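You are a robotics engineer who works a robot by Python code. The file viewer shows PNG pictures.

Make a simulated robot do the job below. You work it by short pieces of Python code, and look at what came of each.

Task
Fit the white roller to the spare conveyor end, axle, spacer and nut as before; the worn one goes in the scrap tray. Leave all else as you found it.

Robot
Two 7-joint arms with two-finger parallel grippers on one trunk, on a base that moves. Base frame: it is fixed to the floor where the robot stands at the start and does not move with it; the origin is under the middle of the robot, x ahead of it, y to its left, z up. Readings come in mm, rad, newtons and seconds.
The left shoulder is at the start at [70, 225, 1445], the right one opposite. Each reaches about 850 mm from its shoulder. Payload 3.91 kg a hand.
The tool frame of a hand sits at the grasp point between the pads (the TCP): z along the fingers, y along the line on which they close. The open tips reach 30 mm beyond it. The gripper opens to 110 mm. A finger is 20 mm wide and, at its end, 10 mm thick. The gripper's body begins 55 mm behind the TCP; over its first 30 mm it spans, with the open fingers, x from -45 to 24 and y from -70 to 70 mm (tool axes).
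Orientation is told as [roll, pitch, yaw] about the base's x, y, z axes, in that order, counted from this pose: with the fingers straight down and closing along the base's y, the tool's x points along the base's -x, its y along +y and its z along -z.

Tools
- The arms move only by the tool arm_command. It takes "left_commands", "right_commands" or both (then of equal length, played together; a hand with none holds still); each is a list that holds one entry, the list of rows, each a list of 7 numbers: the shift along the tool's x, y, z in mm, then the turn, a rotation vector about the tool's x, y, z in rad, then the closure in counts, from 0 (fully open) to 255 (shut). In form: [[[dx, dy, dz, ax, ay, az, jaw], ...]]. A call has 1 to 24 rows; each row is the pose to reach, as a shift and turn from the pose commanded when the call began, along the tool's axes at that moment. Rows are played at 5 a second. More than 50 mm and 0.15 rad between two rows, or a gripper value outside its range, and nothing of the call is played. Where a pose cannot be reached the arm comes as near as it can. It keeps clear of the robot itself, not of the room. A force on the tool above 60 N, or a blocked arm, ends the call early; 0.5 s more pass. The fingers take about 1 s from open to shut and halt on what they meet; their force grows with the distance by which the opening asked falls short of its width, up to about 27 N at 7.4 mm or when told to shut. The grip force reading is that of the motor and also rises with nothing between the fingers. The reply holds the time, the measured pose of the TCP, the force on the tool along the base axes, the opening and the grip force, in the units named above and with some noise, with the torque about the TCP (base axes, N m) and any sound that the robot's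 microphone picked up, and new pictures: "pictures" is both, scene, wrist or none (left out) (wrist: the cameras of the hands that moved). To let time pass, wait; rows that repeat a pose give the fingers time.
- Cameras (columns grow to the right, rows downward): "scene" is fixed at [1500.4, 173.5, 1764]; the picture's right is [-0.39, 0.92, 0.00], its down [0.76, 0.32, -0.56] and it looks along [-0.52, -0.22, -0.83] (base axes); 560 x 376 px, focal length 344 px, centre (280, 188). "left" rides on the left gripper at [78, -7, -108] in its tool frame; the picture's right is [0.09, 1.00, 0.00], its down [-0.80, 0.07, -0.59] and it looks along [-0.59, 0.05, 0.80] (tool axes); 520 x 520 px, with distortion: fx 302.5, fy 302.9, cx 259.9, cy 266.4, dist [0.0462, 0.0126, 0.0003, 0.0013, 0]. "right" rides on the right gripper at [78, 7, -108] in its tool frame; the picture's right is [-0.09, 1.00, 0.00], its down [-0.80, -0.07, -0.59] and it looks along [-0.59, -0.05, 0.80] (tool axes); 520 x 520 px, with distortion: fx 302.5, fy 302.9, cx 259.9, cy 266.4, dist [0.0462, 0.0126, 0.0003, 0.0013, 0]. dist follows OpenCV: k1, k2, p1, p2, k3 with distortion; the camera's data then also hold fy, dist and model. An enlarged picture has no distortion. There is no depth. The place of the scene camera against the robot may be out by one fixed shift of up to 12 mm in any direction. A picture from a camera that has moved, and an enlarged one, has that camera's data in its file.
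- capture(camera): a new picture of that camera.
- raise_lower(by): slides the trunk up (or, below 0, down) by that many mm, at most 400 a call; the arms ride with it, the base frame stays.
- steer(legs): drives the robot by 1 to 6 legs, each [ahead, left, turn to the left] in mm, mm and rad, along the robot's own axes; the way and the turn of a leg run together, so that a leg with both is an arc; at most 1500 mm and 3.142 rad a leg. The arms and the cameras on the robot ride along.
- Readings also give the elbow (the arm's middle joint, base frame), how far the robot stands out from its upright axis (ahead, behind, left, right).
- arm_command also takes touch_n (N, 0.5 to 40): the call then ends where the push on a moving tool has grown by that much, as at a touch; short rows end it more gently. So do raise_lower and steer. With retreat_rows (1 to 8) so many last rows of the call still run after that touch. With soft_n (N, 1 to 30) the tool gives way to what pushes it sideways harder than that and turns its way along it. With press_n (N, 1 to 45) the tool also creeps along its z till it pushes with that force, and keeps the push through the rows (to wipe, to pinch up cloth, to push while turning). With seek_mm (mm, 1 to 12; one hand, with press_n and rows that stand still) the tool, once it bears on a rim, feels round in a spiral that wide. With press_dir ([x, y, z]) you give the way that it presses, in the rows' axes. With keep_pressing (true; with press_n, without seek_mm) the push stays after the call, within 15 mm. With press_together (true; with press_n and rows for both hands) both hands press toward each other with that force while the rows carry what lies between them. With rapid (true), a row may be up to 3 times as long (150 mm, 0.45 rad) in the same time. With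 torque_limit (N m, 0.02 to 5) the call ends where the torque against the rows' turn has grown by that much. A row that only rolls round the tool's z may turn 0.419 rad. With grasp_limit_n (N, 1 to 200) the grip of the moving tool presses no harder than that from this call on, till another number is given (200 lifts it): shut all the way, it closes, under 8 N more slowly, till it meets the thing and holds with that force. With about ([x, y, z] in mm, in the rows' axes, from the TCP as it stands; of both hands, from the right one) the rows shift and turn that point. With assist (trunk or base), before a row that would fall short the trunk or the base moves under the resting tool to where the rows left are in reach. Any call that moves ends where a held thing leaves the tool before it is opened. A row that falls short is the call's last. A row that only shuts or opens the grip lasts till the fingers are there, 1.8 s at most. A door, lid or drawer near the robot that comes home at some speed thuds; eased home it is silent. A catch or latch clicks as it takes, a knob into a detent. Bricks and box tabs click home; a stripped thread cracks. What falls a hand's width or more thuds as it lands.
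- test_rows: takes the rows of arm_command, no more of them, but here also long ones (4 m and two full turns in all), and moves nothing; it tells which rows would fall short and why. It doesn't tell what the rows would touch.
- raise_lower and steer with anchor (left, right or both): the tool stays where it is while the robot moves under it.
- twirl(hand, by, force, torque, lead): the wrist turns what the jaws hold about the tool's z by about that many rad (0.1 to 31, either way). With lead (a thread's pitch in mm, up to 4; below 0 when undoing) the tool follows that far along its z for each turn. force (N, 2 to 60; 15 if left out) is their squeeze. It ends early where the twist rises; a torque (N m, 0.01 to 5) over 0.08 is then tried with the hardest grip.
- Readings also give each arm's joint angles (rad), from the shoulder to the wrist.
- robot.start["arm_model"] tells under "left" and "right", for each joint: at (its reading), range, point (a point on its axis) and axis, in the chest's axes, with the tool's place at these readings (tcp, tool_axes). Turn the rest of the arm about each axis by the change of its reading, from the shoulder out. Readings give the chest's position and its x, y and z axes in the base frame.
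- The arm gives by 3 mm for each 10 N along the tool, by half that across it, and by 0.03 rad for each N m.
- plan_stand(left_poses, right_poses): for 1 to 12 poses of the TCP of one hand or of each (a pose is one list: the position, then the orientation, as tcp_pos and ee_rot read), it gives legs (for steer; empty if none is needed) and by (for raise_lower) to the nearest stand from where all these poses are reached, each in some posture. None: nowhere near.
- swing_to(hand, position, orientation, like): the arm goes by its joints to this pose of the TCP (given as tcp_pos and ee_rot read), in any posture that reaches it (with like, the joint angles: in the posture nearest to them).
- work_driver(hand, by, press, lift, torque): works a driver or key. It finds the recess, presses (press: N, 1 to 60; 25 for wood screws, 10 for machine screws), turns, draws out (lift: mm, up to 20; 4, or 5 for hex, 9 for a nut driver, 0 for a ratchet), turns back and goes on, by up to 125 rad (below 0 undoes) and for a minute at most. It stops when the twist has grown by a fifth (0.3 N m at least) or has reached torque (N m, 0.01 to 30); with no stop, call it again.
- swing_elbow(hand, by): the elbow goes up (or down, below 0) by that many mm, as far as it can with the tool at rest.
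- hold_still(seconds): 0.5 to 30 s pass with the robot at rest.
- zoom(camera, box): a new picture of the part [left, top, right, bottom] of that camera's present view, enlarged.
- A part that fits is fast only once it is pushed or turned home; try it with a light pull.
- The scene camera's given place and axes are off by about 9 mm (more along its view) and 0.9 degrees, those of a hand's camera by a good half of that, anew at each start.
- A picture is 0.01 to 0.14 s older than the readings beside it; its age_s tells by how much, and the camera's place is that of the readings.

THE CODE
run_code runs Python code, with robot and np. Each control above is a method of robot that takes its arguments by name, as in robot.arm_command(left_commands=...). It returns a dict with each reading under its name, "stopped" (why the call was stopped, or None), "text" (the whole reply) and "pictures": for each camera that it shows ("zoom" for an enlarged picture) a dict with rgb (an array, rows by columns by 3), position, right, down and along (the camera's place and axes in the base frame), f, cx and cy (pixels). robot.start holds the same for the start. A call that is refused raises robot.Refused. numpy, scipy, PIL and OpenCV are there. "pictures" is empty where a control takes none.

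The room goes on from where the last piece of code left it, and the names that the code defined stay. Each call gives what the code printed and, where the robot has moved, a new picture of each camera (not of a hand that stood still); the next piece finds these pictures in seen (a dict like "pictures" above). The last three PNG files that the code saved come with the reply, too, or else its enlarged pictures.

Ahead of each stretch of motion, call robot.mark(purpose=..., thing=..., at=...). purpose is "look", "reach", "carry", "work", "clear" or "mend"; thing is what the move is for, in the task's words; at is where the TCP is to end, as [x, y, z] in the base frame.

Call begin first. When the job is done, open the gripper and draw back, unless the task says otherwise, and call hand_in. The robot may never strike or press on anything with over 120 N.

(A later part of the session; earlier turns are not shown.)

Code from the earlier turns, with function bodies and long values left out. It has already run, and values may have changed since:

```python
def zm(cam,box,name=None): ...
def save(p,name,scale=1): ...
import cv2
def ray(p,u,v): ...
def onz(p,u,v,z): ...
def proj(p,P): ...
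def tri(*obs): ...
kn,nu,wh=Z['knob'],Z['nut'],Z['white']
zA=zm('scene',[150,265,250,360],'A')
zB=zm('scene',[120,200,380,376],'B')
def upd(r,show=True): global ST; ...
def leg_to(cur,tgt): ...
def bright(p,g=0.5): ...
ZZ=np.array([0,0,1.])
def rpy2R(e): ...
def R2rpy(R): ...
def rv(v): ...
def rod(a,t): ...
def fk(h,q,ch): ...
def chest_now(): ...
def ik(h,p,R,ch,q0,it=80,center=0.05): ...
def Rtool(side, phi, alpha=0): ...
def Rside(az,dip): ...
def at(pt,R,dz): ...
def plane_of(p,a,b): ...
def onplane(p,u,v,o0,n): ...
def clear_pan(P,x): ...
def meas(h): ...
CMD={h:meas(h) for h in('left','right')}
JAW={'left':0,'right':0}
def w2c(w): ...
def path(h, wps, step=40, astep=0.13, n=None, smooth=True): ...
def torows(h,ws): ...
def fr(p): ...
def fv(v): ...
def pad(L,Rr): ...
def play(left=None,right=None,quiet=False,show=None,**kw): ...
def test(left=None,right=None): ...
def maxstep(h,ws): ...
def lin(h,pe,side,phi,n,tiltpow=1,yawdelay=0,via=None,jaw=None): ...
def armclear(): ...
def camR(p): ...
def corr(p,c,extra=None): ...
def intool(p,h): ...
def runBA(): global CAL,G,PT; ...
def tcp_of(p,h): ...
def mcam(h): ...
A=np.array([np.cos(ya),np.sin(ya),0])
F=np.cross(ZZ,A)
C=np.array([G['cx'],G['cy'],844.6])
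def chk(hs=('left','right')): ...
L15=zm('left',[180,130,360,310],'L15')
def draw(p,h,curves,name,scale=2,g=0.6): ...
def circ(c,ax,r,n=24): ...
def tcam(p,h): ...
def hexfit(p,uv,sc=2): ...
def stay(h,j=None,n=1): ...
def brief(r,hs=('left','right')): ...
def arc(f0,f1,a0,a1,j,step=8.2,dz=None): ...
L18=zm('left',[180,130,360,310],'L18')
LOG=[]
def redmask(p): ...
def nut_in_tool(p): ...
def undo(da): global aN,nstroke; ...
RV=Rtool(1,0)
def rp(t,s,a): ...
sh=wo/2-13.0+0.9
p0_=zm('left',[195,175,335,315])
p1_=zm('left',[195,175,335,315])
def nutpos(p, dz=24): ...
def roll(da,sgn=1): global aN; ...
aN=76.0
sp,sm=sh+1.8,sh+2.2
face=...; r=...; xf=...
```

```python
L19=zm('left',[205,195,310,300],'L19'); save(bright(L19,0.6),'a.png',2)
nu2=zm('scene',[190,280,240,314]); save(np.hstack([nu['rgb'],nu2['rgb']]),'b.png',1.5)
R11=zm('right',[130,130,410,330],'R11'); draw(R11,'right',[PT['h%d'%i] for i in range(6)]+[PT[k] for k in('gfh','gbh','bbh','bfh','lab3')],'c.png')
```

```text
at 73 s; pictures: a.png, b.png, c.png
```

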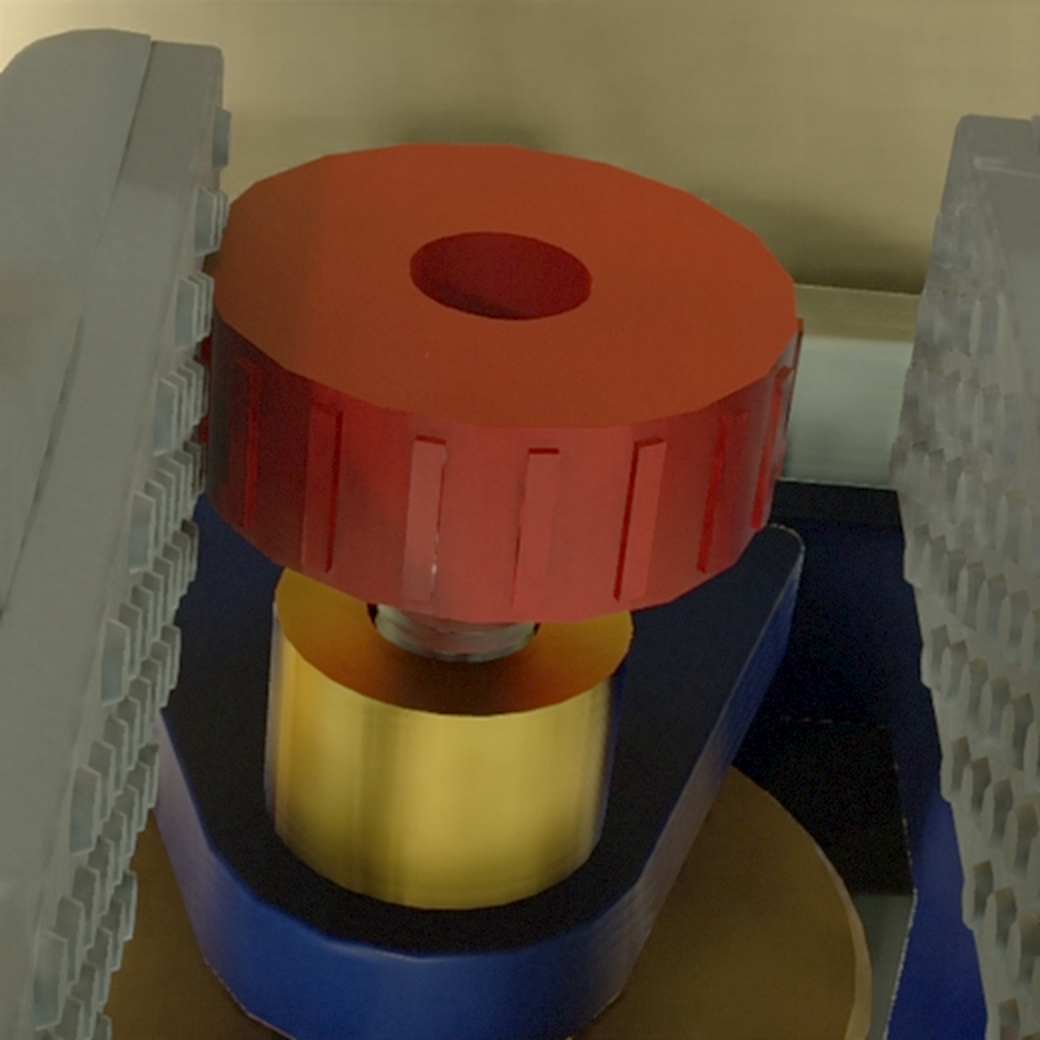

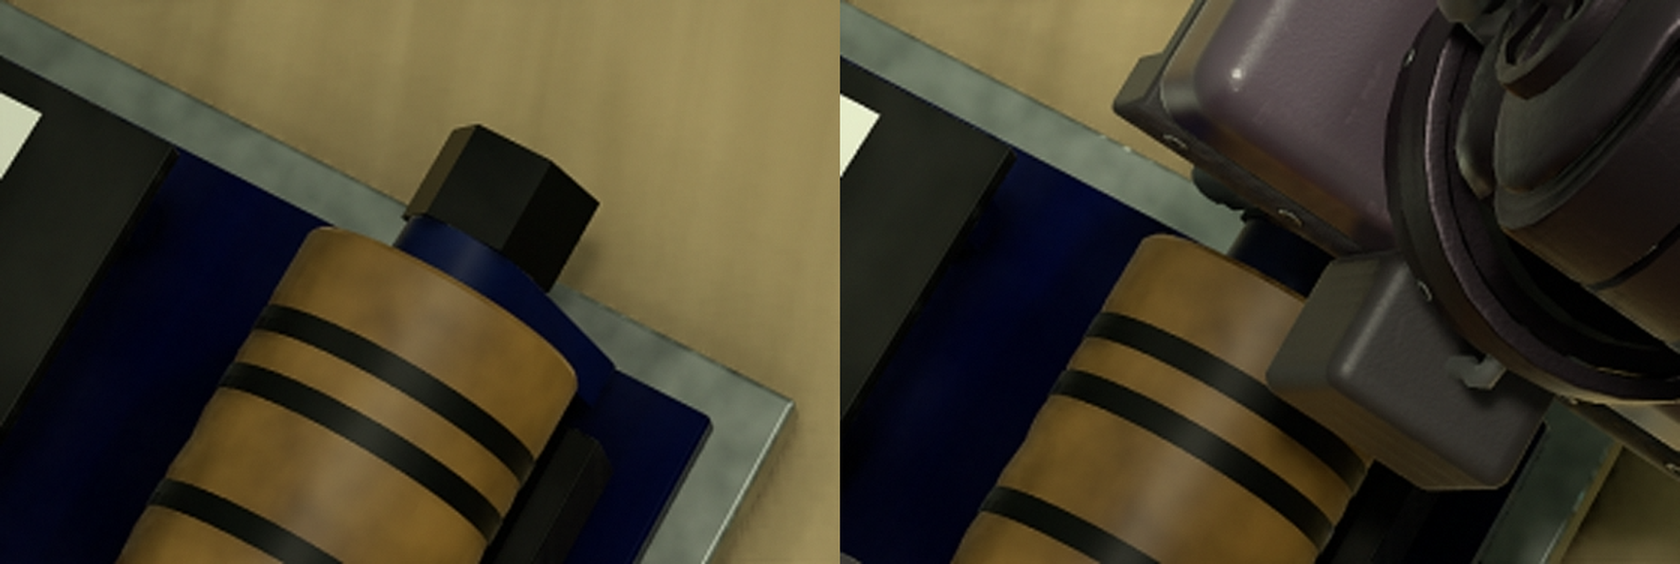

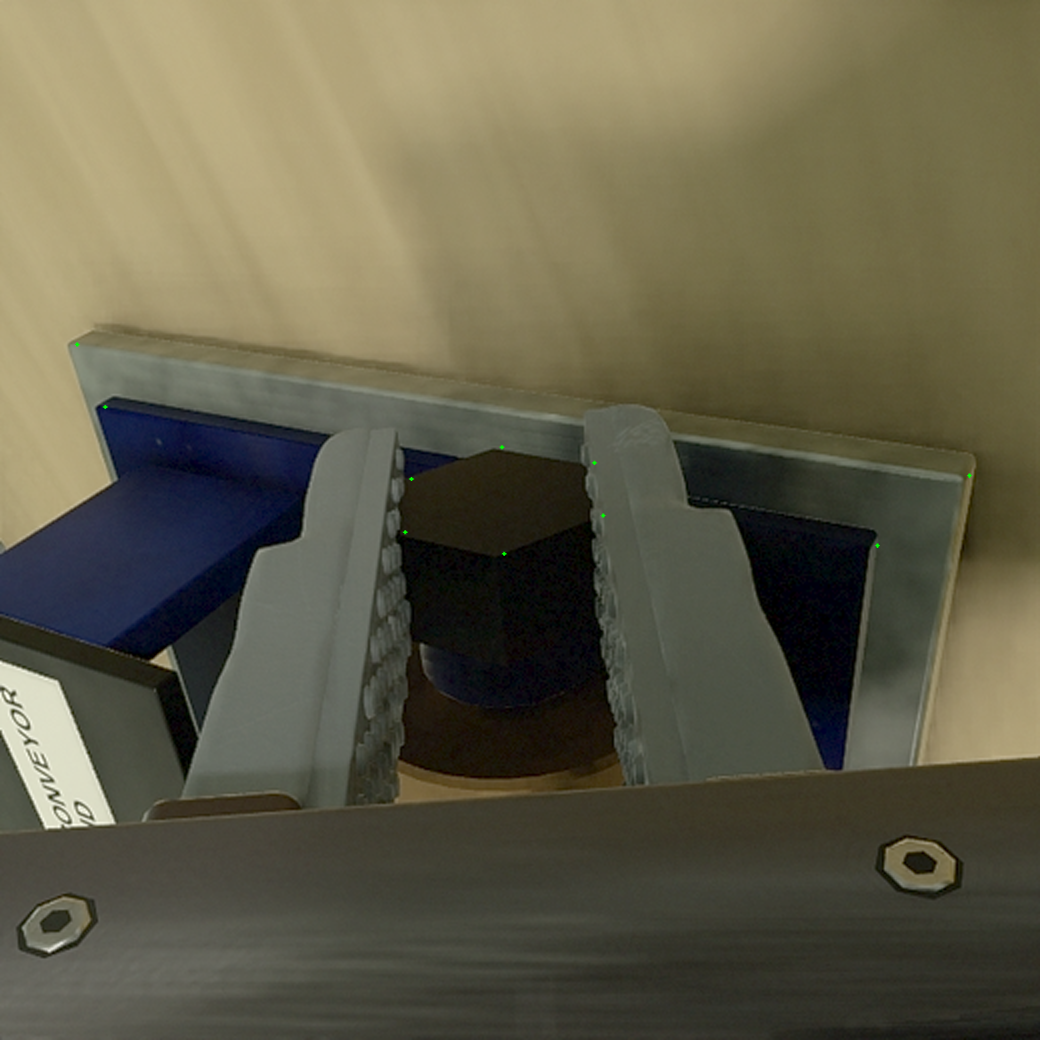

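```python
print(fr(meas('left')[0]),fr(CMD['left'][0]),fr(mcam('left')[0]),sp,sm); print(r['text'])
zA2=zm('scene',[150,265,250,360])
g1=cv2.cvtColor(zA['rgb'],cv2.COLOR_RGB2GRAY);g2=cv2.cvtColor(zA2['rgb'],cv2.COLOR_RGB2GRAY)
save(bright(np.dstack([g1,g2,g2]),0.7),'a.png',3)
L20=zm('left',[0,0,480,330],'L20'); draw(L20,'left',[PT[k] for k in('gfn','gbn','bbn','wpin')],'b.png')
```

```text
[80.192 -5.268 24.2  ] [79.67 -6.15 24.  ] [80.073 -5.104 24.206] 6.050000000000002 6.450000000000002
t: 72.7
left_tcp_pos: [1439.6, -105.4, 868.8]
left_ee_rot: [-0.003, 0.003, 3.092]
left_ft_force: [0.1, 2.7, -1.1]
left_torque: [0.08, -0.03, 0.0]
left_grip_width: 33.5
left_grasp_force: 1.4
left_joint angles: [0.534, 0.206, 0.113, 0.97, -1.201, -1.449, -0.661]
left_elbow: [1425.3, 218.3, 1104.6]
right_tcp_pos: [1299.6, -83.5, 861.5]
right_ee_rot: [-0.523, 0.0, -0.052]
right_ft_force: [-0.4, -0.1, 0.3]
right_torque: [0.03, -0.01, -0.13]
right_grip_width: 23.2
right_grasp_force: 26.5
right_joint angles: [0.709, -0.215, -1.255, 0.864, -0.234, -1.155, -0.023]
right_elbow: [997.1, 176.8, 1129.0]
left joints allow a turn about the tool's z of: [2.967, -4.538]
trunk travel left (down, up): [-840.0, 100.0]
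robot x, y, heading: [1130.5, 441.3, -1.534]
stands out: [616.0, 265.0, 405.0, 288.0]
chest position: [1131.6, 437.0, 1344.2]
chest axes: [[0.0365, -0.9993, -0.0036], [0.9993, 0.0365, -0.0018], [0.0019, -0.0036, 1.0]]
at 73 s; pictures: a.png, b.png
```

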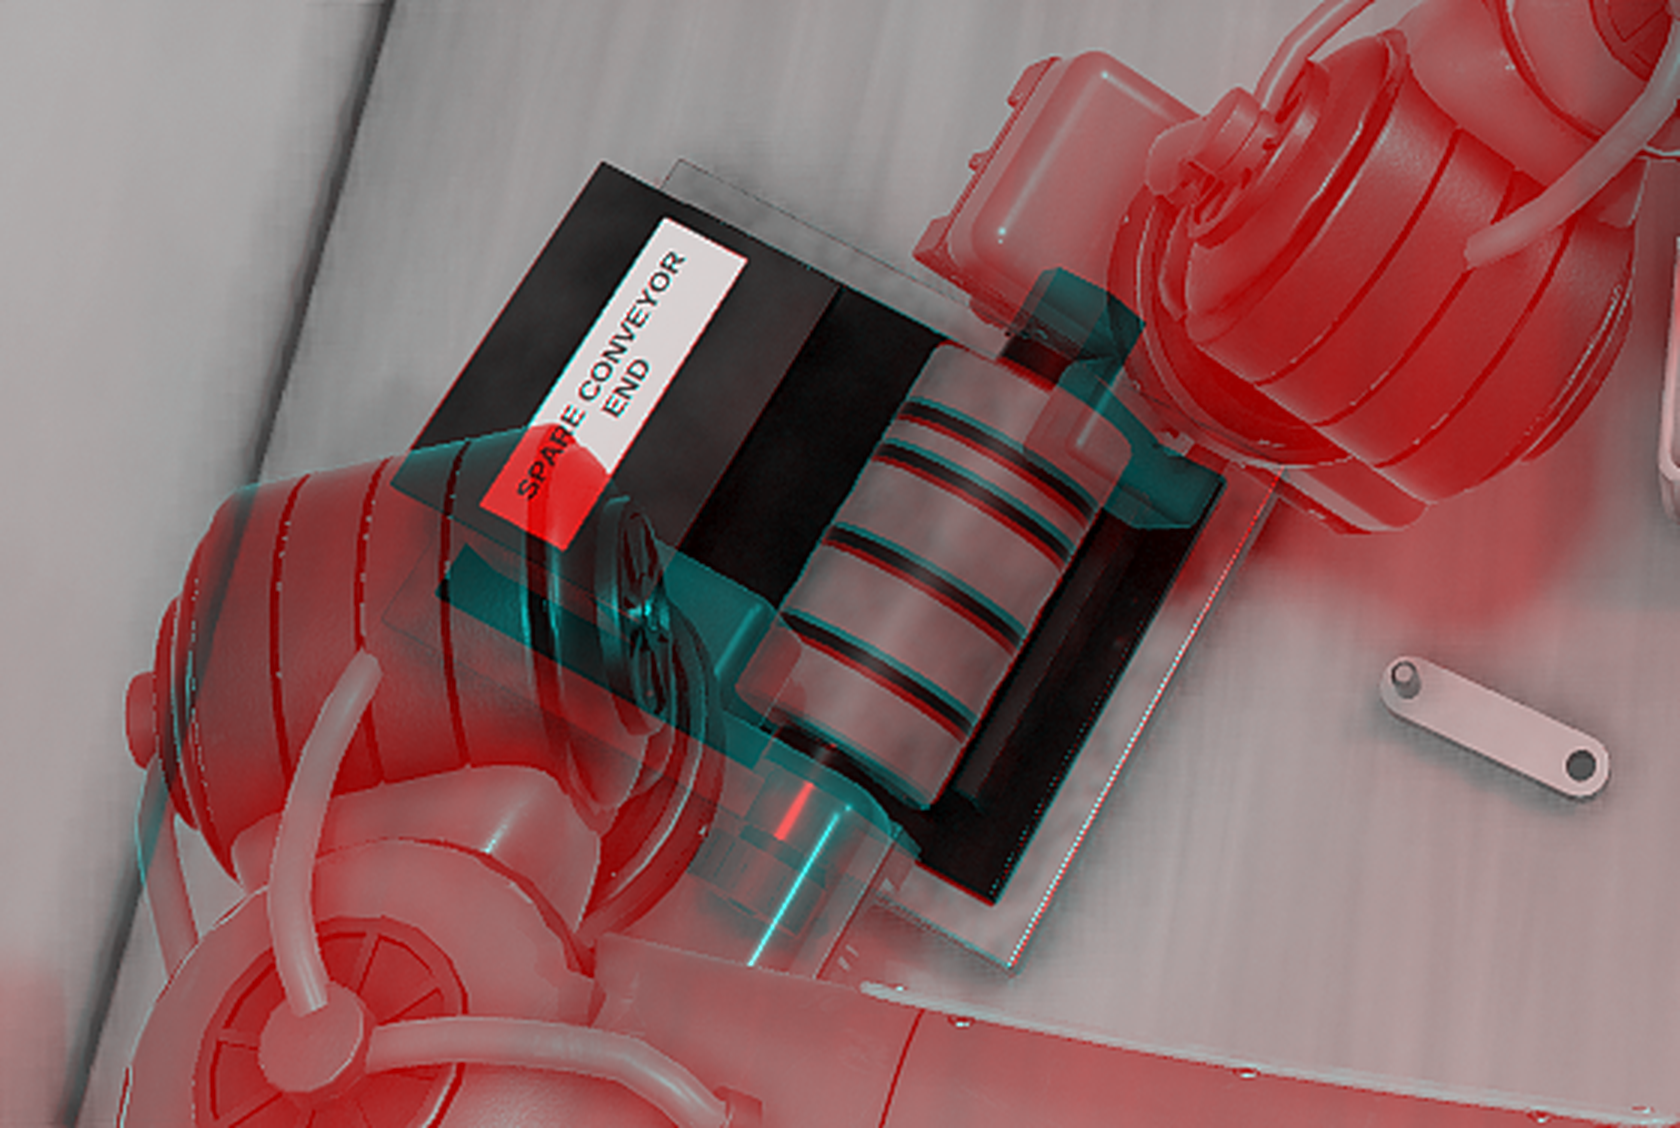

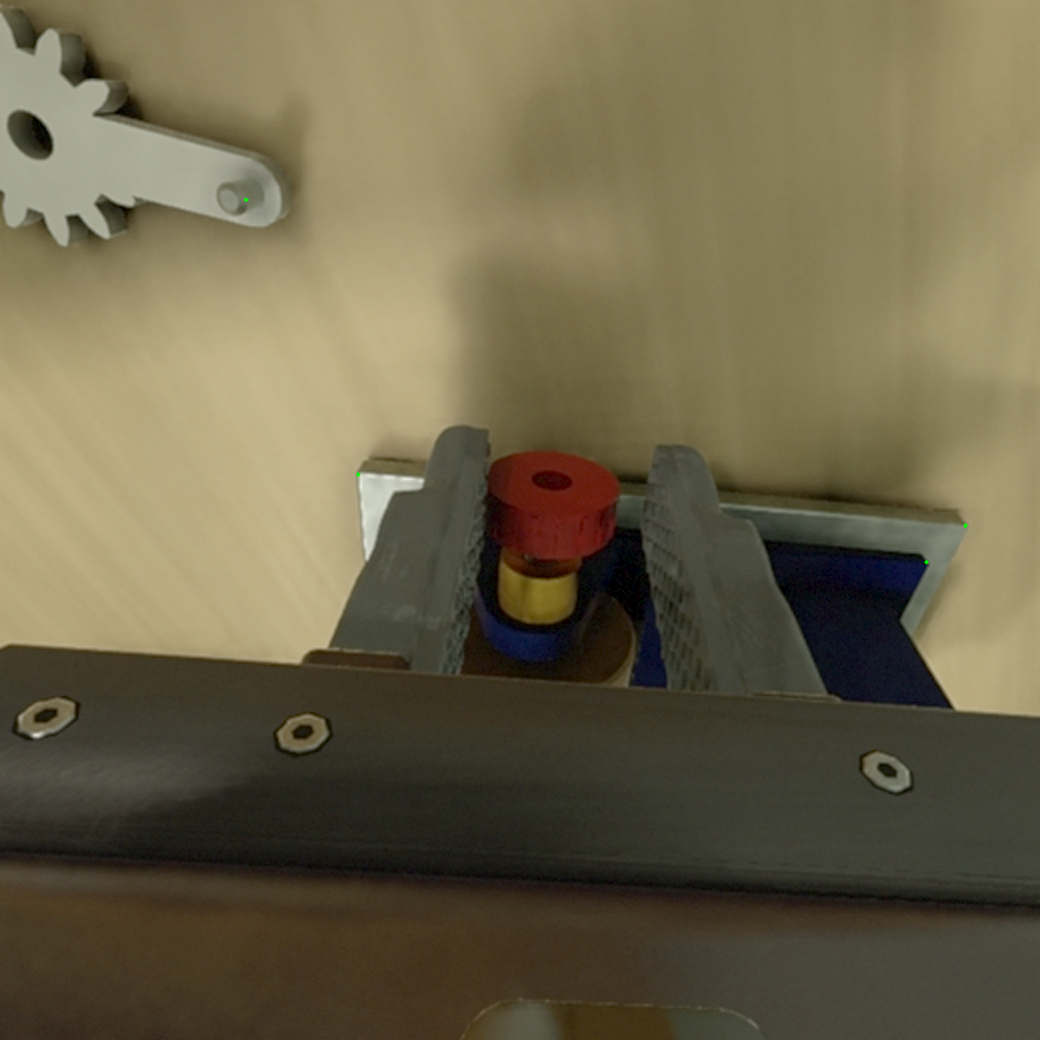

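```python
aN=78.5; S0F=-1.3
r=play([rp(8,-2,aN),rp(11,0,aN)])
p=zm('left',[195,175,335,315]); print(nutpos(p,19)); y0=nutpos(p,19)[2]
zB2=zm('scene',[120,200,380,376]); save(np.hstack([zB['rgb'][340:,160:230],zB2['rgb'][340:,160:230]]),'b.png',8)
save(bright(p,0.6),'a.png',2)
```

```text
l t=74.0 tcp [77.8  0.  19.8] err [-0.7  1.3  0.8] [ 0.     0.    -0.001] F [-0.   0.8  0. ] M [ 0.05  0.03 -0.01] w 32.9 g 0.0
(2.76, 81.41, -0.03)
at 74 s; pictures: scene, left, b.png, a.png
```

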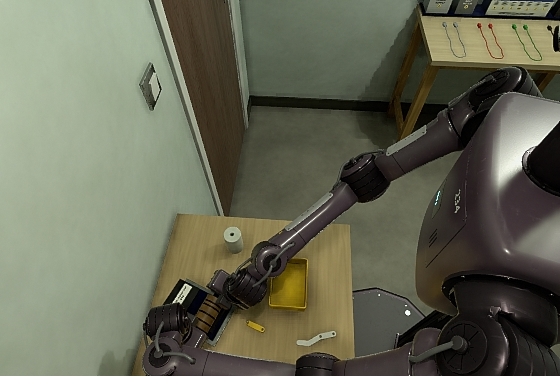

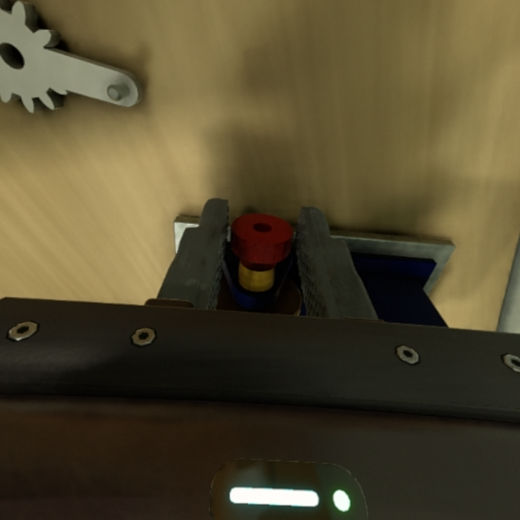

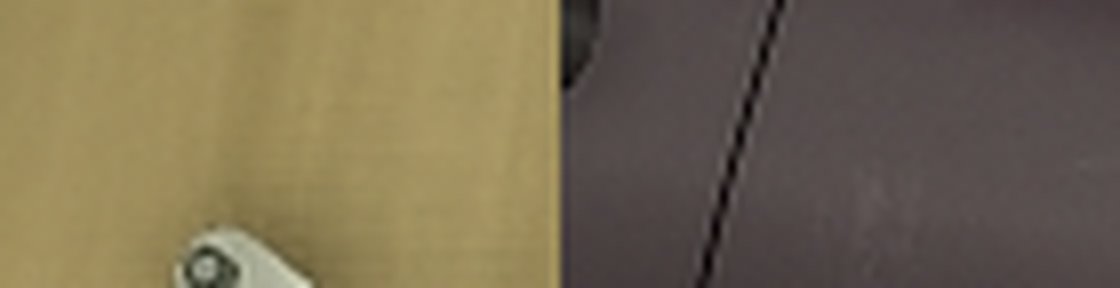

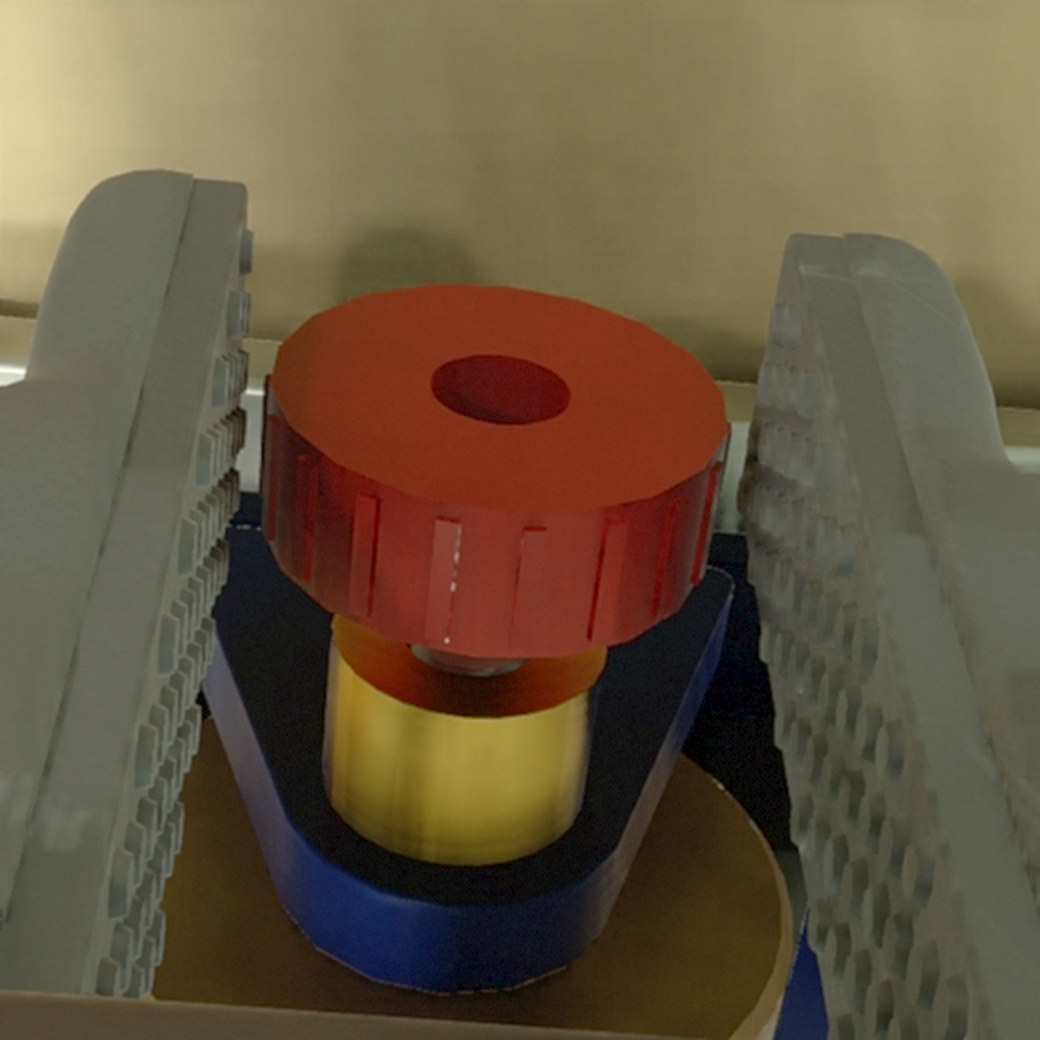

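```python
r=play(stay('left',255),show=('left','right'))
pa=zm('left',[195,175,335,315]); print(nutpos(pa,19))
r=play([rp(11,0,aN+d) for d in(0.7,1.4,2.0)],touch_n=4,show=('left','right'))
pb=zm('left',[195,175,335,315]); print(nutpos(pb,19))
save(np.hstack([bright(p,0.6) for p in (pa,pb)]),'a.png',1.5)
```

```text
l t=74.8 tcp [78.  -0.1 19.5] err [-0.5  1.2  0.5] [ 0.     0.001 -0.001] Fm [-0.4  0.2  0.1] M [0.01 0.06 0.  ] w 24.9 g 26.5
r t=74.8 tcp [-60.7  10.   16.8] err [1.6 0.5 0.3] [-0.     0.002 -0.003] Fm [-0.1 -0.1  0.2] M [-0.    0.03 -0.04] w 23.2 g 27.0
(2.95, 81.9, 0.49)
l t=75.6 tcp [80.7  0.8 20.3] err [0.2 2.1 1.3] [ 0.     0.001 -0.001] F [-1.   0.3  0. ] M [-0.03  0.02  0.02] w 24.9 g 26.7
r t=75.6 tcp [-60.6  10.   16.8] err [1.7 0.5 0.3] [-0.     0.002 -0.003] F [-0.5  0.2  0.3] M [ 0.    0.   -0.07] w 23.2 g 27.0
(2.95, 83.3, 0.4)
at 76 s; pictures: scene, left, a.png
```

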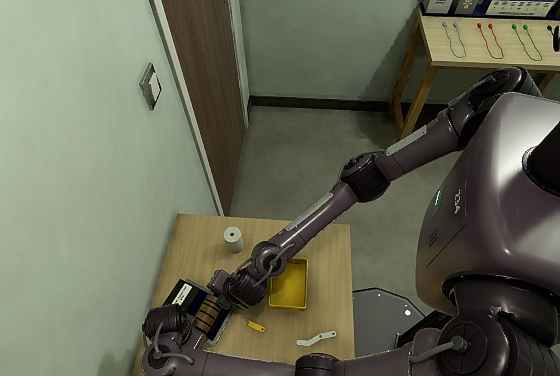

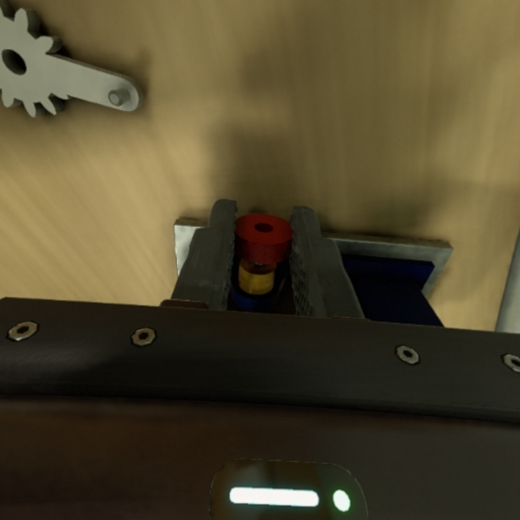

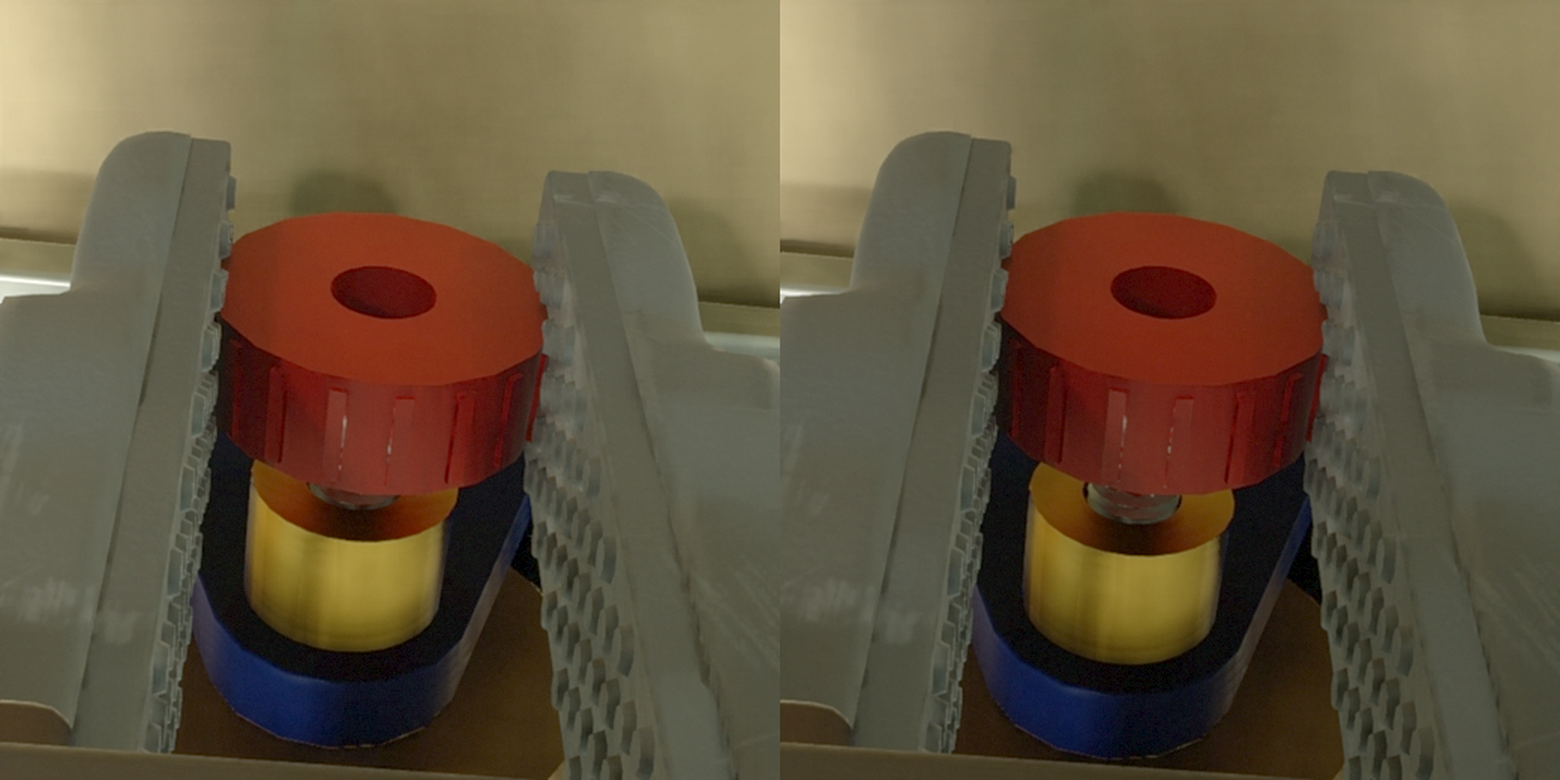

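```python
def gp(a,f,z,R,dz,j=None):
    p=C+a*A+f*F+z*ZZ-dz*R[:,2]
    return (p,R,j)
def W_(h,w): return (w[0],w[1],JAW[h] if w[2] is None else w[2])
NUTHOLD=pa; NUTAT=(117,18)
robot.mark(purpose='carry',thing='nut',at=[float(x) for x in gp(*NUTAT,-31.6,RV,19)[0]])
rows=[W_('left',gp(a,-1.2,0,RV,19)) for a in(84,88,92,97)]
r=play(rows,touch_n=5)
pc=zm('left',[195,175,335,315])
if not r['stopped']:
    r=play([W_('left',gp(*q,RV,19)) for q in[(104,2,-2),(112,10,-9),(116,16,-18),(117,18,-25),(117,18,-28.5)]])
    r=play([W_('left',gp(*NUTAT,z_,RV,19)) for z_ in np.arange(-29.2,-35,-0.7)],touch_n=2)
    print(r['text'])
save(bright(pc,0.6),'a.png',2); pd_=zm('left',[175,155,355,335]); save(bright(pd_,0.6),'b.png',2)
```

```text
l t=76.8 tcp [97.6 -0.8 19.9] err [0.6 0.4 0.9] [ 0.     0.001 -0.001] F [ 0.5 -1.3 -1.1] M [-0.02 -0.05 -0.03] w 24.9 g 26.6
l t=78.3 tcp [116.9  18.6  -8.2] err [-0.1  0.6  1.3] [ 0.     0.    -0.001] F [-0.2 -0.4  0. ] M [0.01 0.02 0.02] w 24.9 g 27.0
l t=80.8 tcp [117.3  18.7 -13.9] err [0. 0. 0.] [0. 0. 0.] F [-1.1  1.8  1.3] M [0.04 0.02 0.  ] w 24.9 g 26.7
   !! stopped in row 9 (left hand): the force on the tool changed by as much as was asked; the commanded pose now lies on the row's line, as far along as the tool got {'stopped in row 9 (left hand)': "the force on the tool changed by as much as was asked; the commanded pose now lies on the row's line, as far along as the tool got"}
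t: 80.8
left_tcp_pos: [1477.8, -83.2, 830.7]
left_ee_rot: [-0.002, -0.001, 3.095]
left_ft_force: [-1.0, 1.8, 1.3]
left_torque: [0.04, 0.02, 0.0]
left_grip_width: 24.9
left_grasp_force: 26.7
left_joint angles: [0.461, 0.304, 0.061, 0.948, -1.086, -1.297, -0.778]
left_elbow: [1453.4, 239.5, 1097.1]
right_tcp_pos: [1299.4, -83.6, 861.4]
right_ee_rot: [-0.523, 0.002, -0.046]
right_ft_force: [-0.2, 0.3, -0.1]
right_torque: [0.0, 0.02, -0.01]
right_grip_width: 23.2
right_grasp_force: 26.7
right_joint angles: [0.709, -0.215, -1.255, 0.864, -0.236, -1.154, -0.026]
right_elbow: [994.5, 175.0, 1132.1]
left joints allow a turn about the tool's z of: [3.665, -6.283]
trunk travel left (down, up): [-840.0, 100.0]
robot x, y, heading: [1130.5, 441.2, -1.534]
stands out: [595.0, 265.0, 443.0, 288.0]
chest position: [1131.6, 437.6, 1344.7]
chest axes: [[0.0364, -0.9993, -0.0038], [0.9993, 0.0364, -0.0017], [0.0018, -0.0037, 1.0]]
stopped in row 9 (left hand): the force on the tool changed by as much as was asked; the commanded pose now lies on the row's line, as far along as the tool got
at 81 s; pictures: scene, left, a.png, b.png
```

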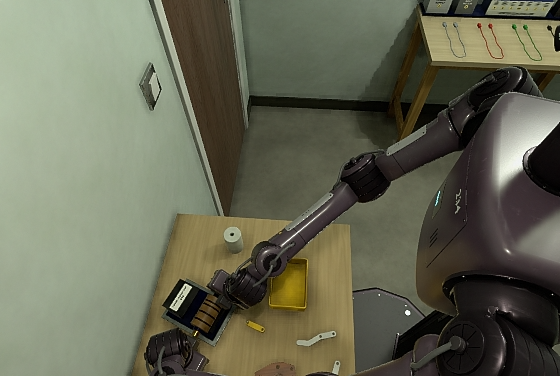

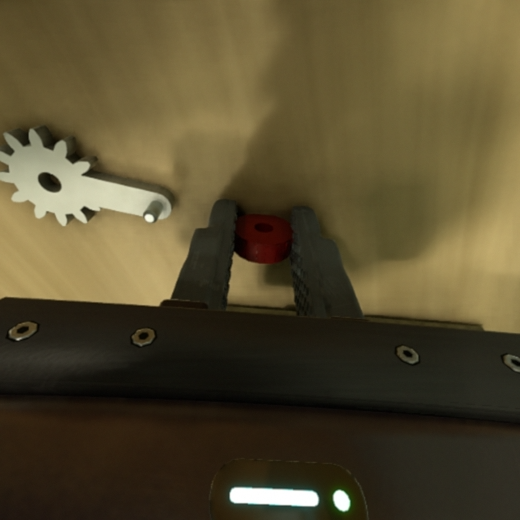

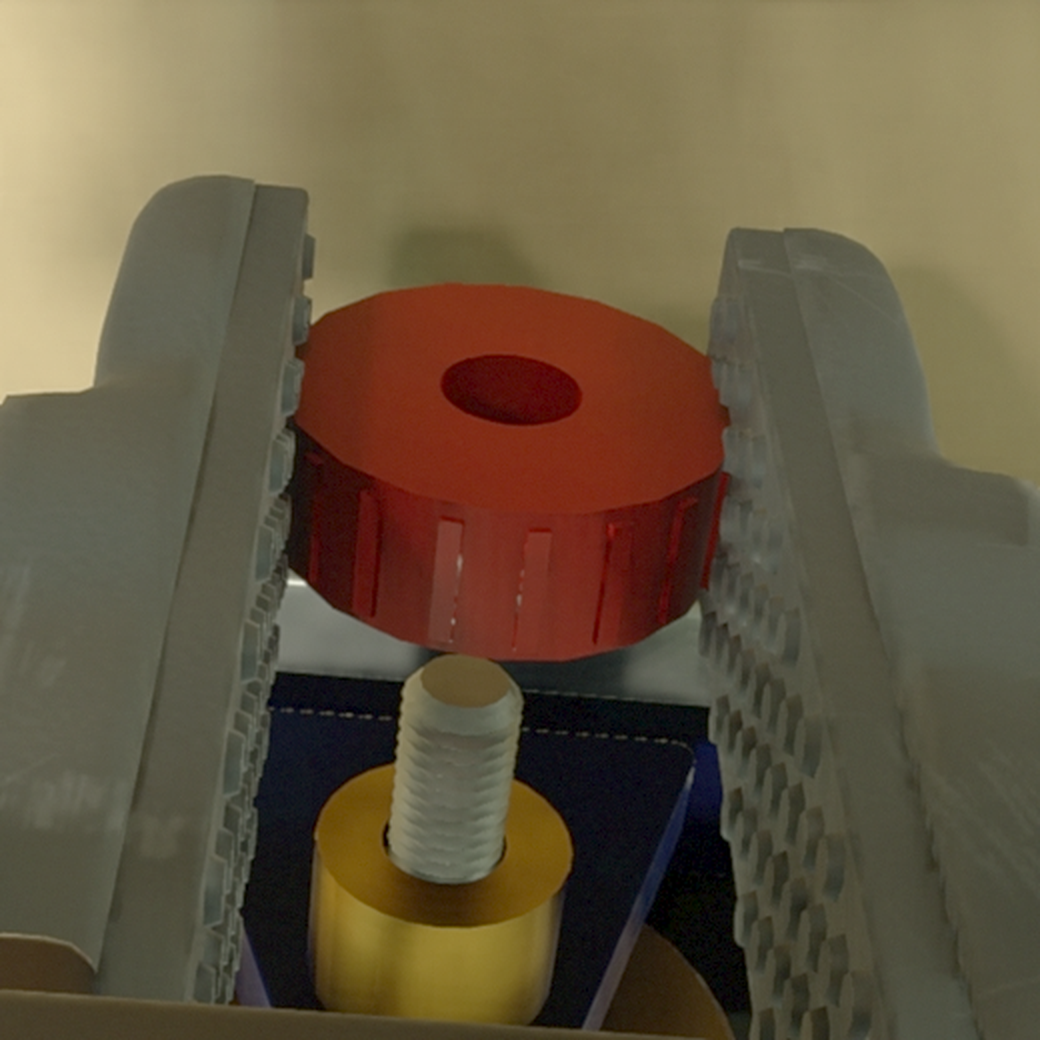

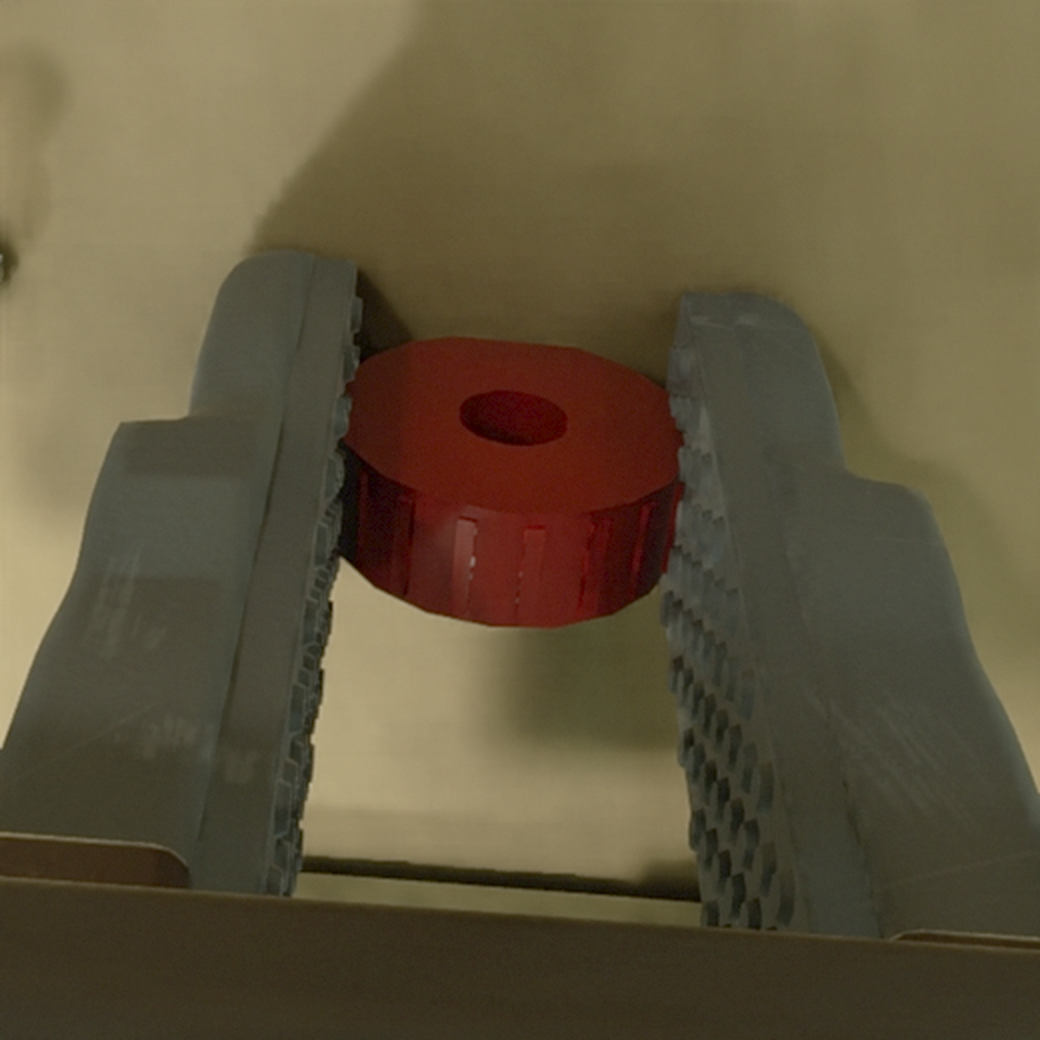

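```python
NUTPOSE=(CMD['left'][0].copy(),RV); NUTPIC=pd_; NUTOFF=pc
robot.mark(purpose='reach',thing='spacer',at=[float(x) for x in gp(62.3,0,0,RV,23.5)[0]])
op=w2c(35)
rows=stay('left',op)+[gp(117.3,18.7,-28,RV,23.5,op),gp(117,18.5,-12,RV,23.5,op),gp(110,11,-2,RV,23.5,op),gp(97,2,0,RV,23.5,w2c(32)),gp(82,-0.3,0.3,RV,23.5,w2c(29)),gp(69,-0.3,0.3,RV,23.5,w2c(27)),gp(62.5,-0.3,0.3,RV,23.5,w2c(27))]
r=play(rows,show=('left','right'))
p=zm('left',[195,160,335,300]); save(bright(p,0.6),'a.png',2); SP0=p
```

```text
l t=83.3 tcp [62.   0.6 22.1] err [-0.5  0.9 -1.7] [ 0.     0.004 -0.002] F [ 0.1 -0.1 -0.1] M [ 0.01 -0.01 -0.02] w 26.1 g 0.1
r t=83.3 tcp [-60.8  10.   16.8] err [1.5 0.5 0.3] [ 0.001  0.002 -0.   ] F [-0.1  0.2  0.2] M [-0.    0.05  0.02] w 23.2 g 27.2
at 83 s; pictures: scene, left, a.png
```

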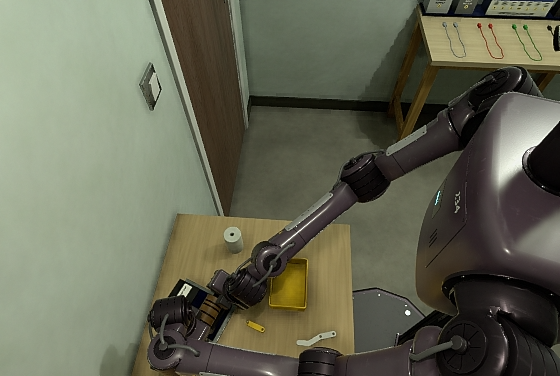

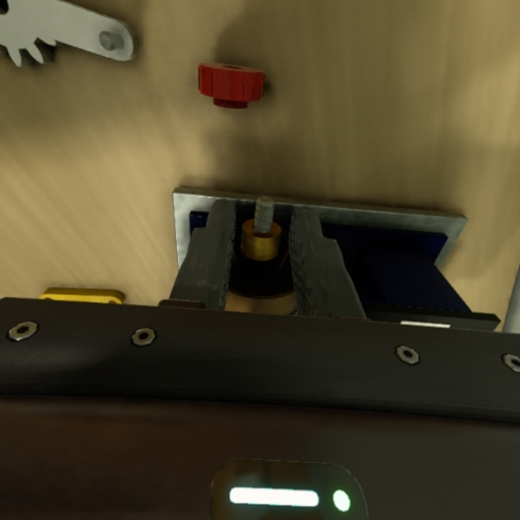

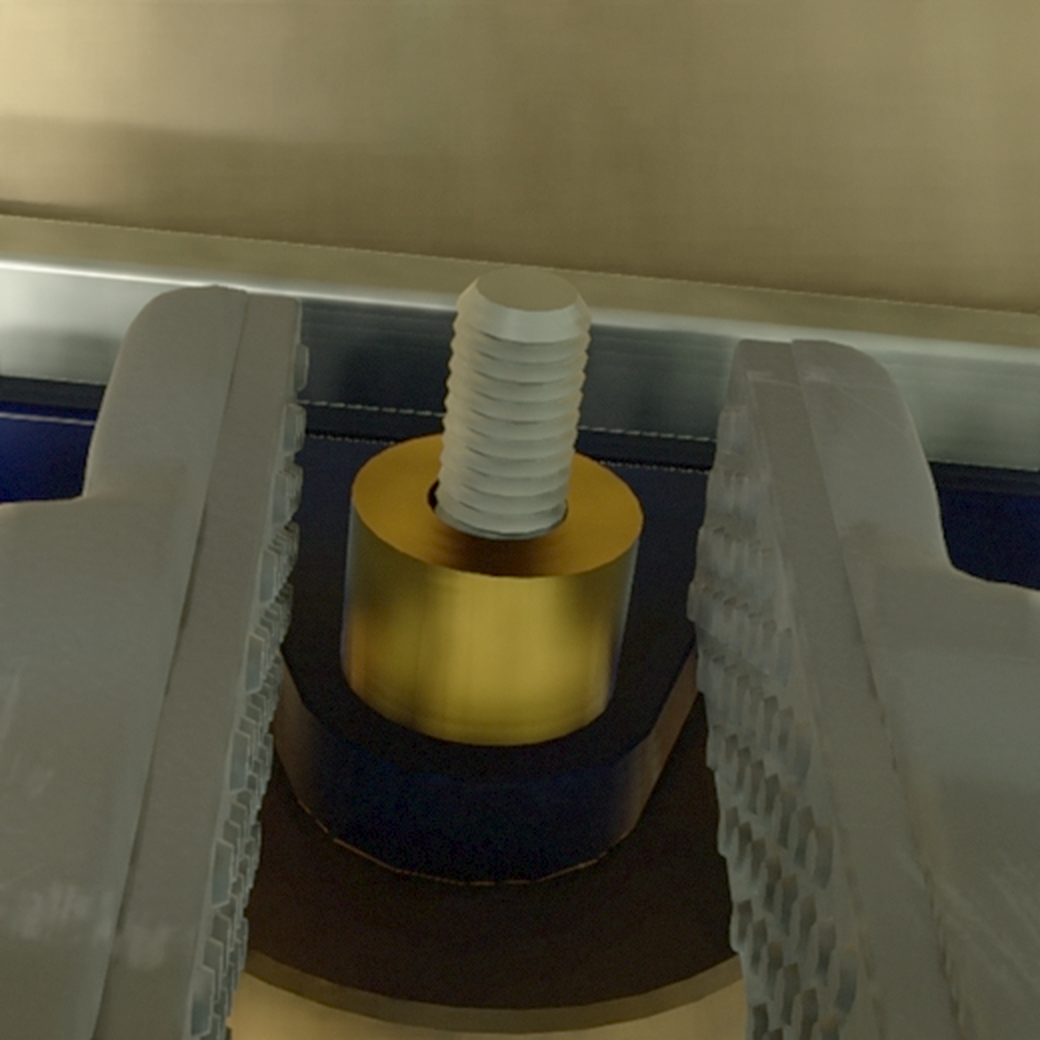

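```python
q=tcam(SP0,'left')
for dz in(22,23): print(onplane(q,526/2,290/2,[0,0,dz],ZZ),onplane(q,497/2,505/2,[0,0,dz+.3],ZZ),np.linalg.norm(onplane(q,351/2,497/2,[0,0,dz],ZZ)-onplane(q,643/2,520/2,[0,0,dz],ZZ)))
CMD['left']=(CMD['left'][0]+0.7*F-1.3*ZZ-0.2*A,CMD['left'][1])
w=gp(62.3,0.3,0.2,RV,23.5,JAW['left'])
r=play([w,(w[0],w[1],255)],show=('left','right'))
SP1=zm('left',[195,175,335,315])
SPAT=(97,-19)
robot.mark(purpose='carry',thing='spacer',at=[float(x) for x in gp(*SPAT,-37,RV,23.5)[0]])
r=play([W_('left',gp(a,0.3,0.2,RV,23.5)) for a in(65,69,74,79,84,89,94)],touch_n=4,show=('left','right'))
SP2=zm('left',[195,175,335,315]); save(np.hstack([bright(p,0.6) for p in (SP1,SP2)]),'a.png',1.5)
```

```text
[15.281 -0.32  22.   ] [ 0.662 -0.574 22.3  ] 18.35125307940243
[14.841 -0.26  23.   ] [ 0.106 -0.517 23.3  ] 18.49920038204155
l t=84.2 tcp [61.1  0.1 24.6] err [-1.2 -0.2  0.9] [ 0.001  0.004 -0.002] F [0.2 0.1 0.2] M [ 0.01  0.   -0.01] w 16.4 g 26.9
r t=84.2 tcp [-60.7  10.   16.8] err [1.6 0.5 0.3] [ 0.001  0.002 -0.   ] F [0.5 0.7 0.3] M [ 0.03  0.01 -0.01] w 23.2 g 27.1
l t=86.4 tcp [92.9 -0.2 23.9] err [-1.1 -0.5  0.2] [ 0.001  0.004 -0.002] F [ 0.2 -0.2  0.1] M [0.   0.   0.01] w 16.4 g 27.2
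r t=86.4 tcp [-60.7  10.   16.8] err [1.6 0.5 0.3] [-0.     0.002  0.002] F [-0.6 -0.4 -0.2] M [-0.03 -0.    0.01] w 23.2 g 27.3
at 86 s; pictures: scene, left, a.png
```

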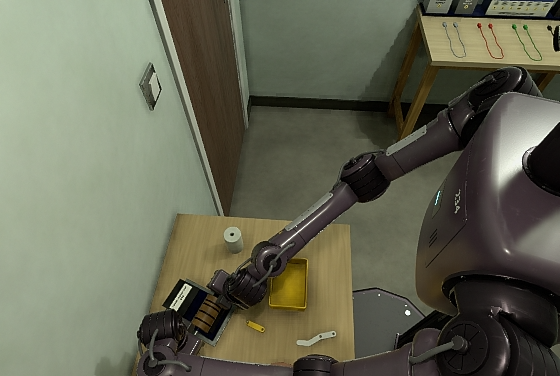

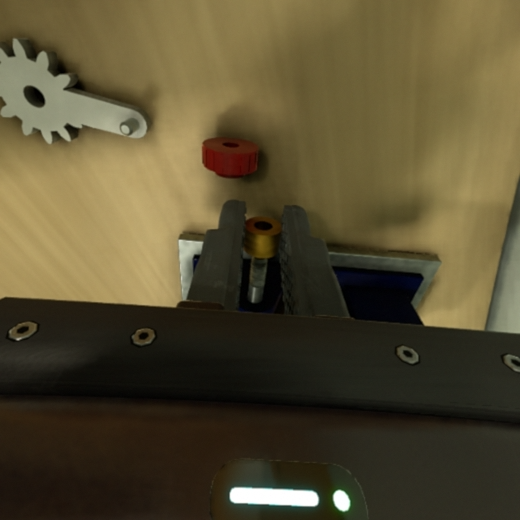

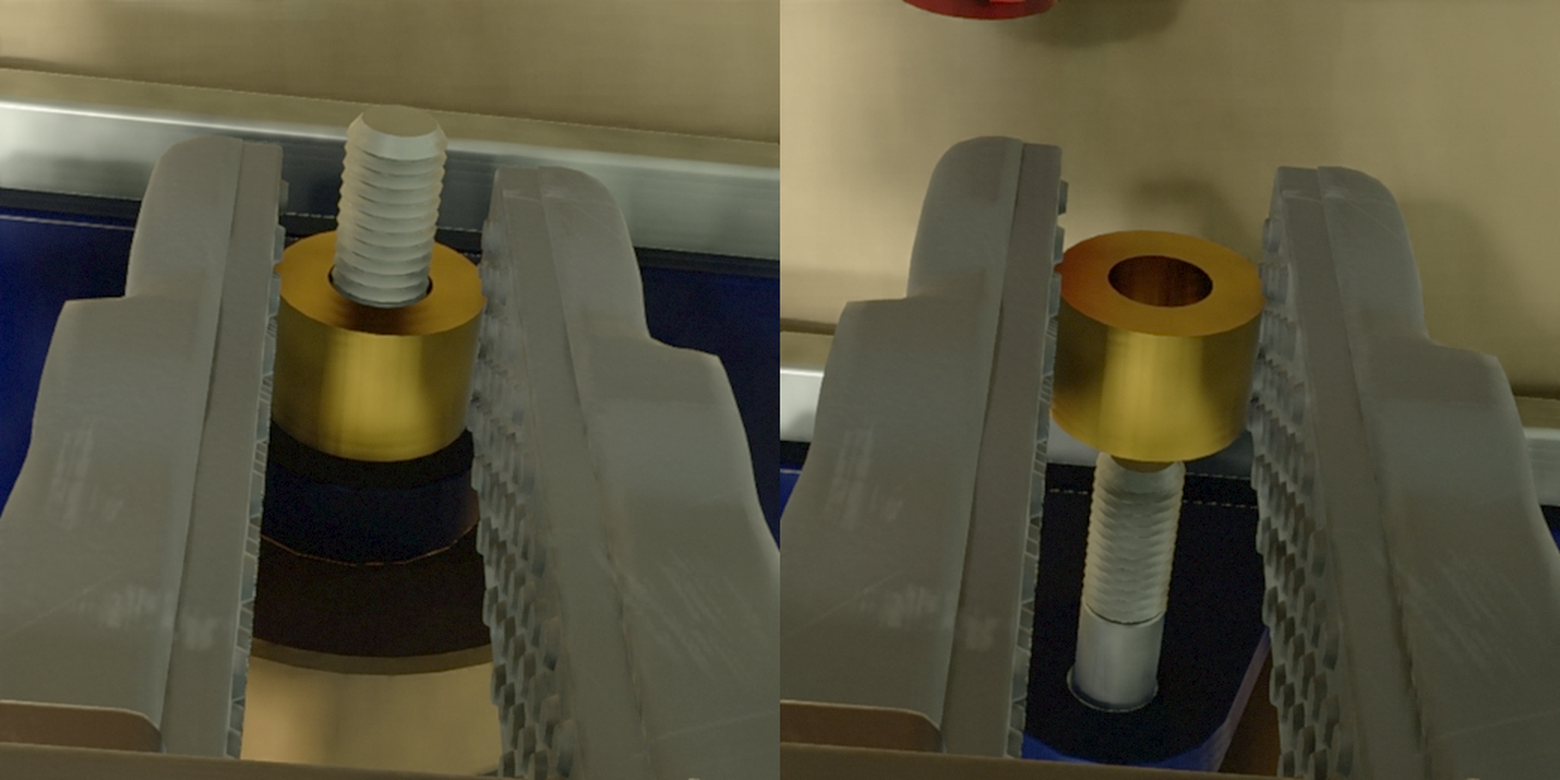

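```python
SPOFFCMD=(CMD['left'][0].copy(),RV)
r=play([W_('left',gp(*q,RV,23.5)) for q in[(96,-4,-3),(97,-12,-12),(97,-17,-22),(97,-19,-30),(97,-19,-34.3)]])
r=play([W_('left',gp(*SPAT,z_,RV,23.5)) for z_ in np.arange(-35,-41,-0.7)],touch_n=2)
SP3=zm('left',[195,175,335,315]); save(bright(SP3,0.6),'a.png',2)
```

```text
l t=87.9 tcp [ 96.8 -20.6 -10.5] err [-0.2 -1.6  0.3] [-0.002  0.002 -0.002] F [0.7 0.1 0.3] M [ 0.   -0.01  0.03] w 16.4 g 26.9
l t=90.0 tcp [ 97.2 -20.  -12.5] err [0. 0. 0.] [0. 0. 0.] F [0.2 0.5 1. ] M [ 0.07 -0.04  0.01] w 15.7 g 27.2
   !! stopped in row 8 (left hand): the force on the tool changed by as much as was asked; the commanded pose now lies on the row's line, as far along as the tool got {'stopped in row 8 (left hand)': "the force on the tool changed by as much as was asked; the commanded pose now lies on the row's line, as far along as the tool got"}
at 90 s; pictures: scene, left, a.png
```

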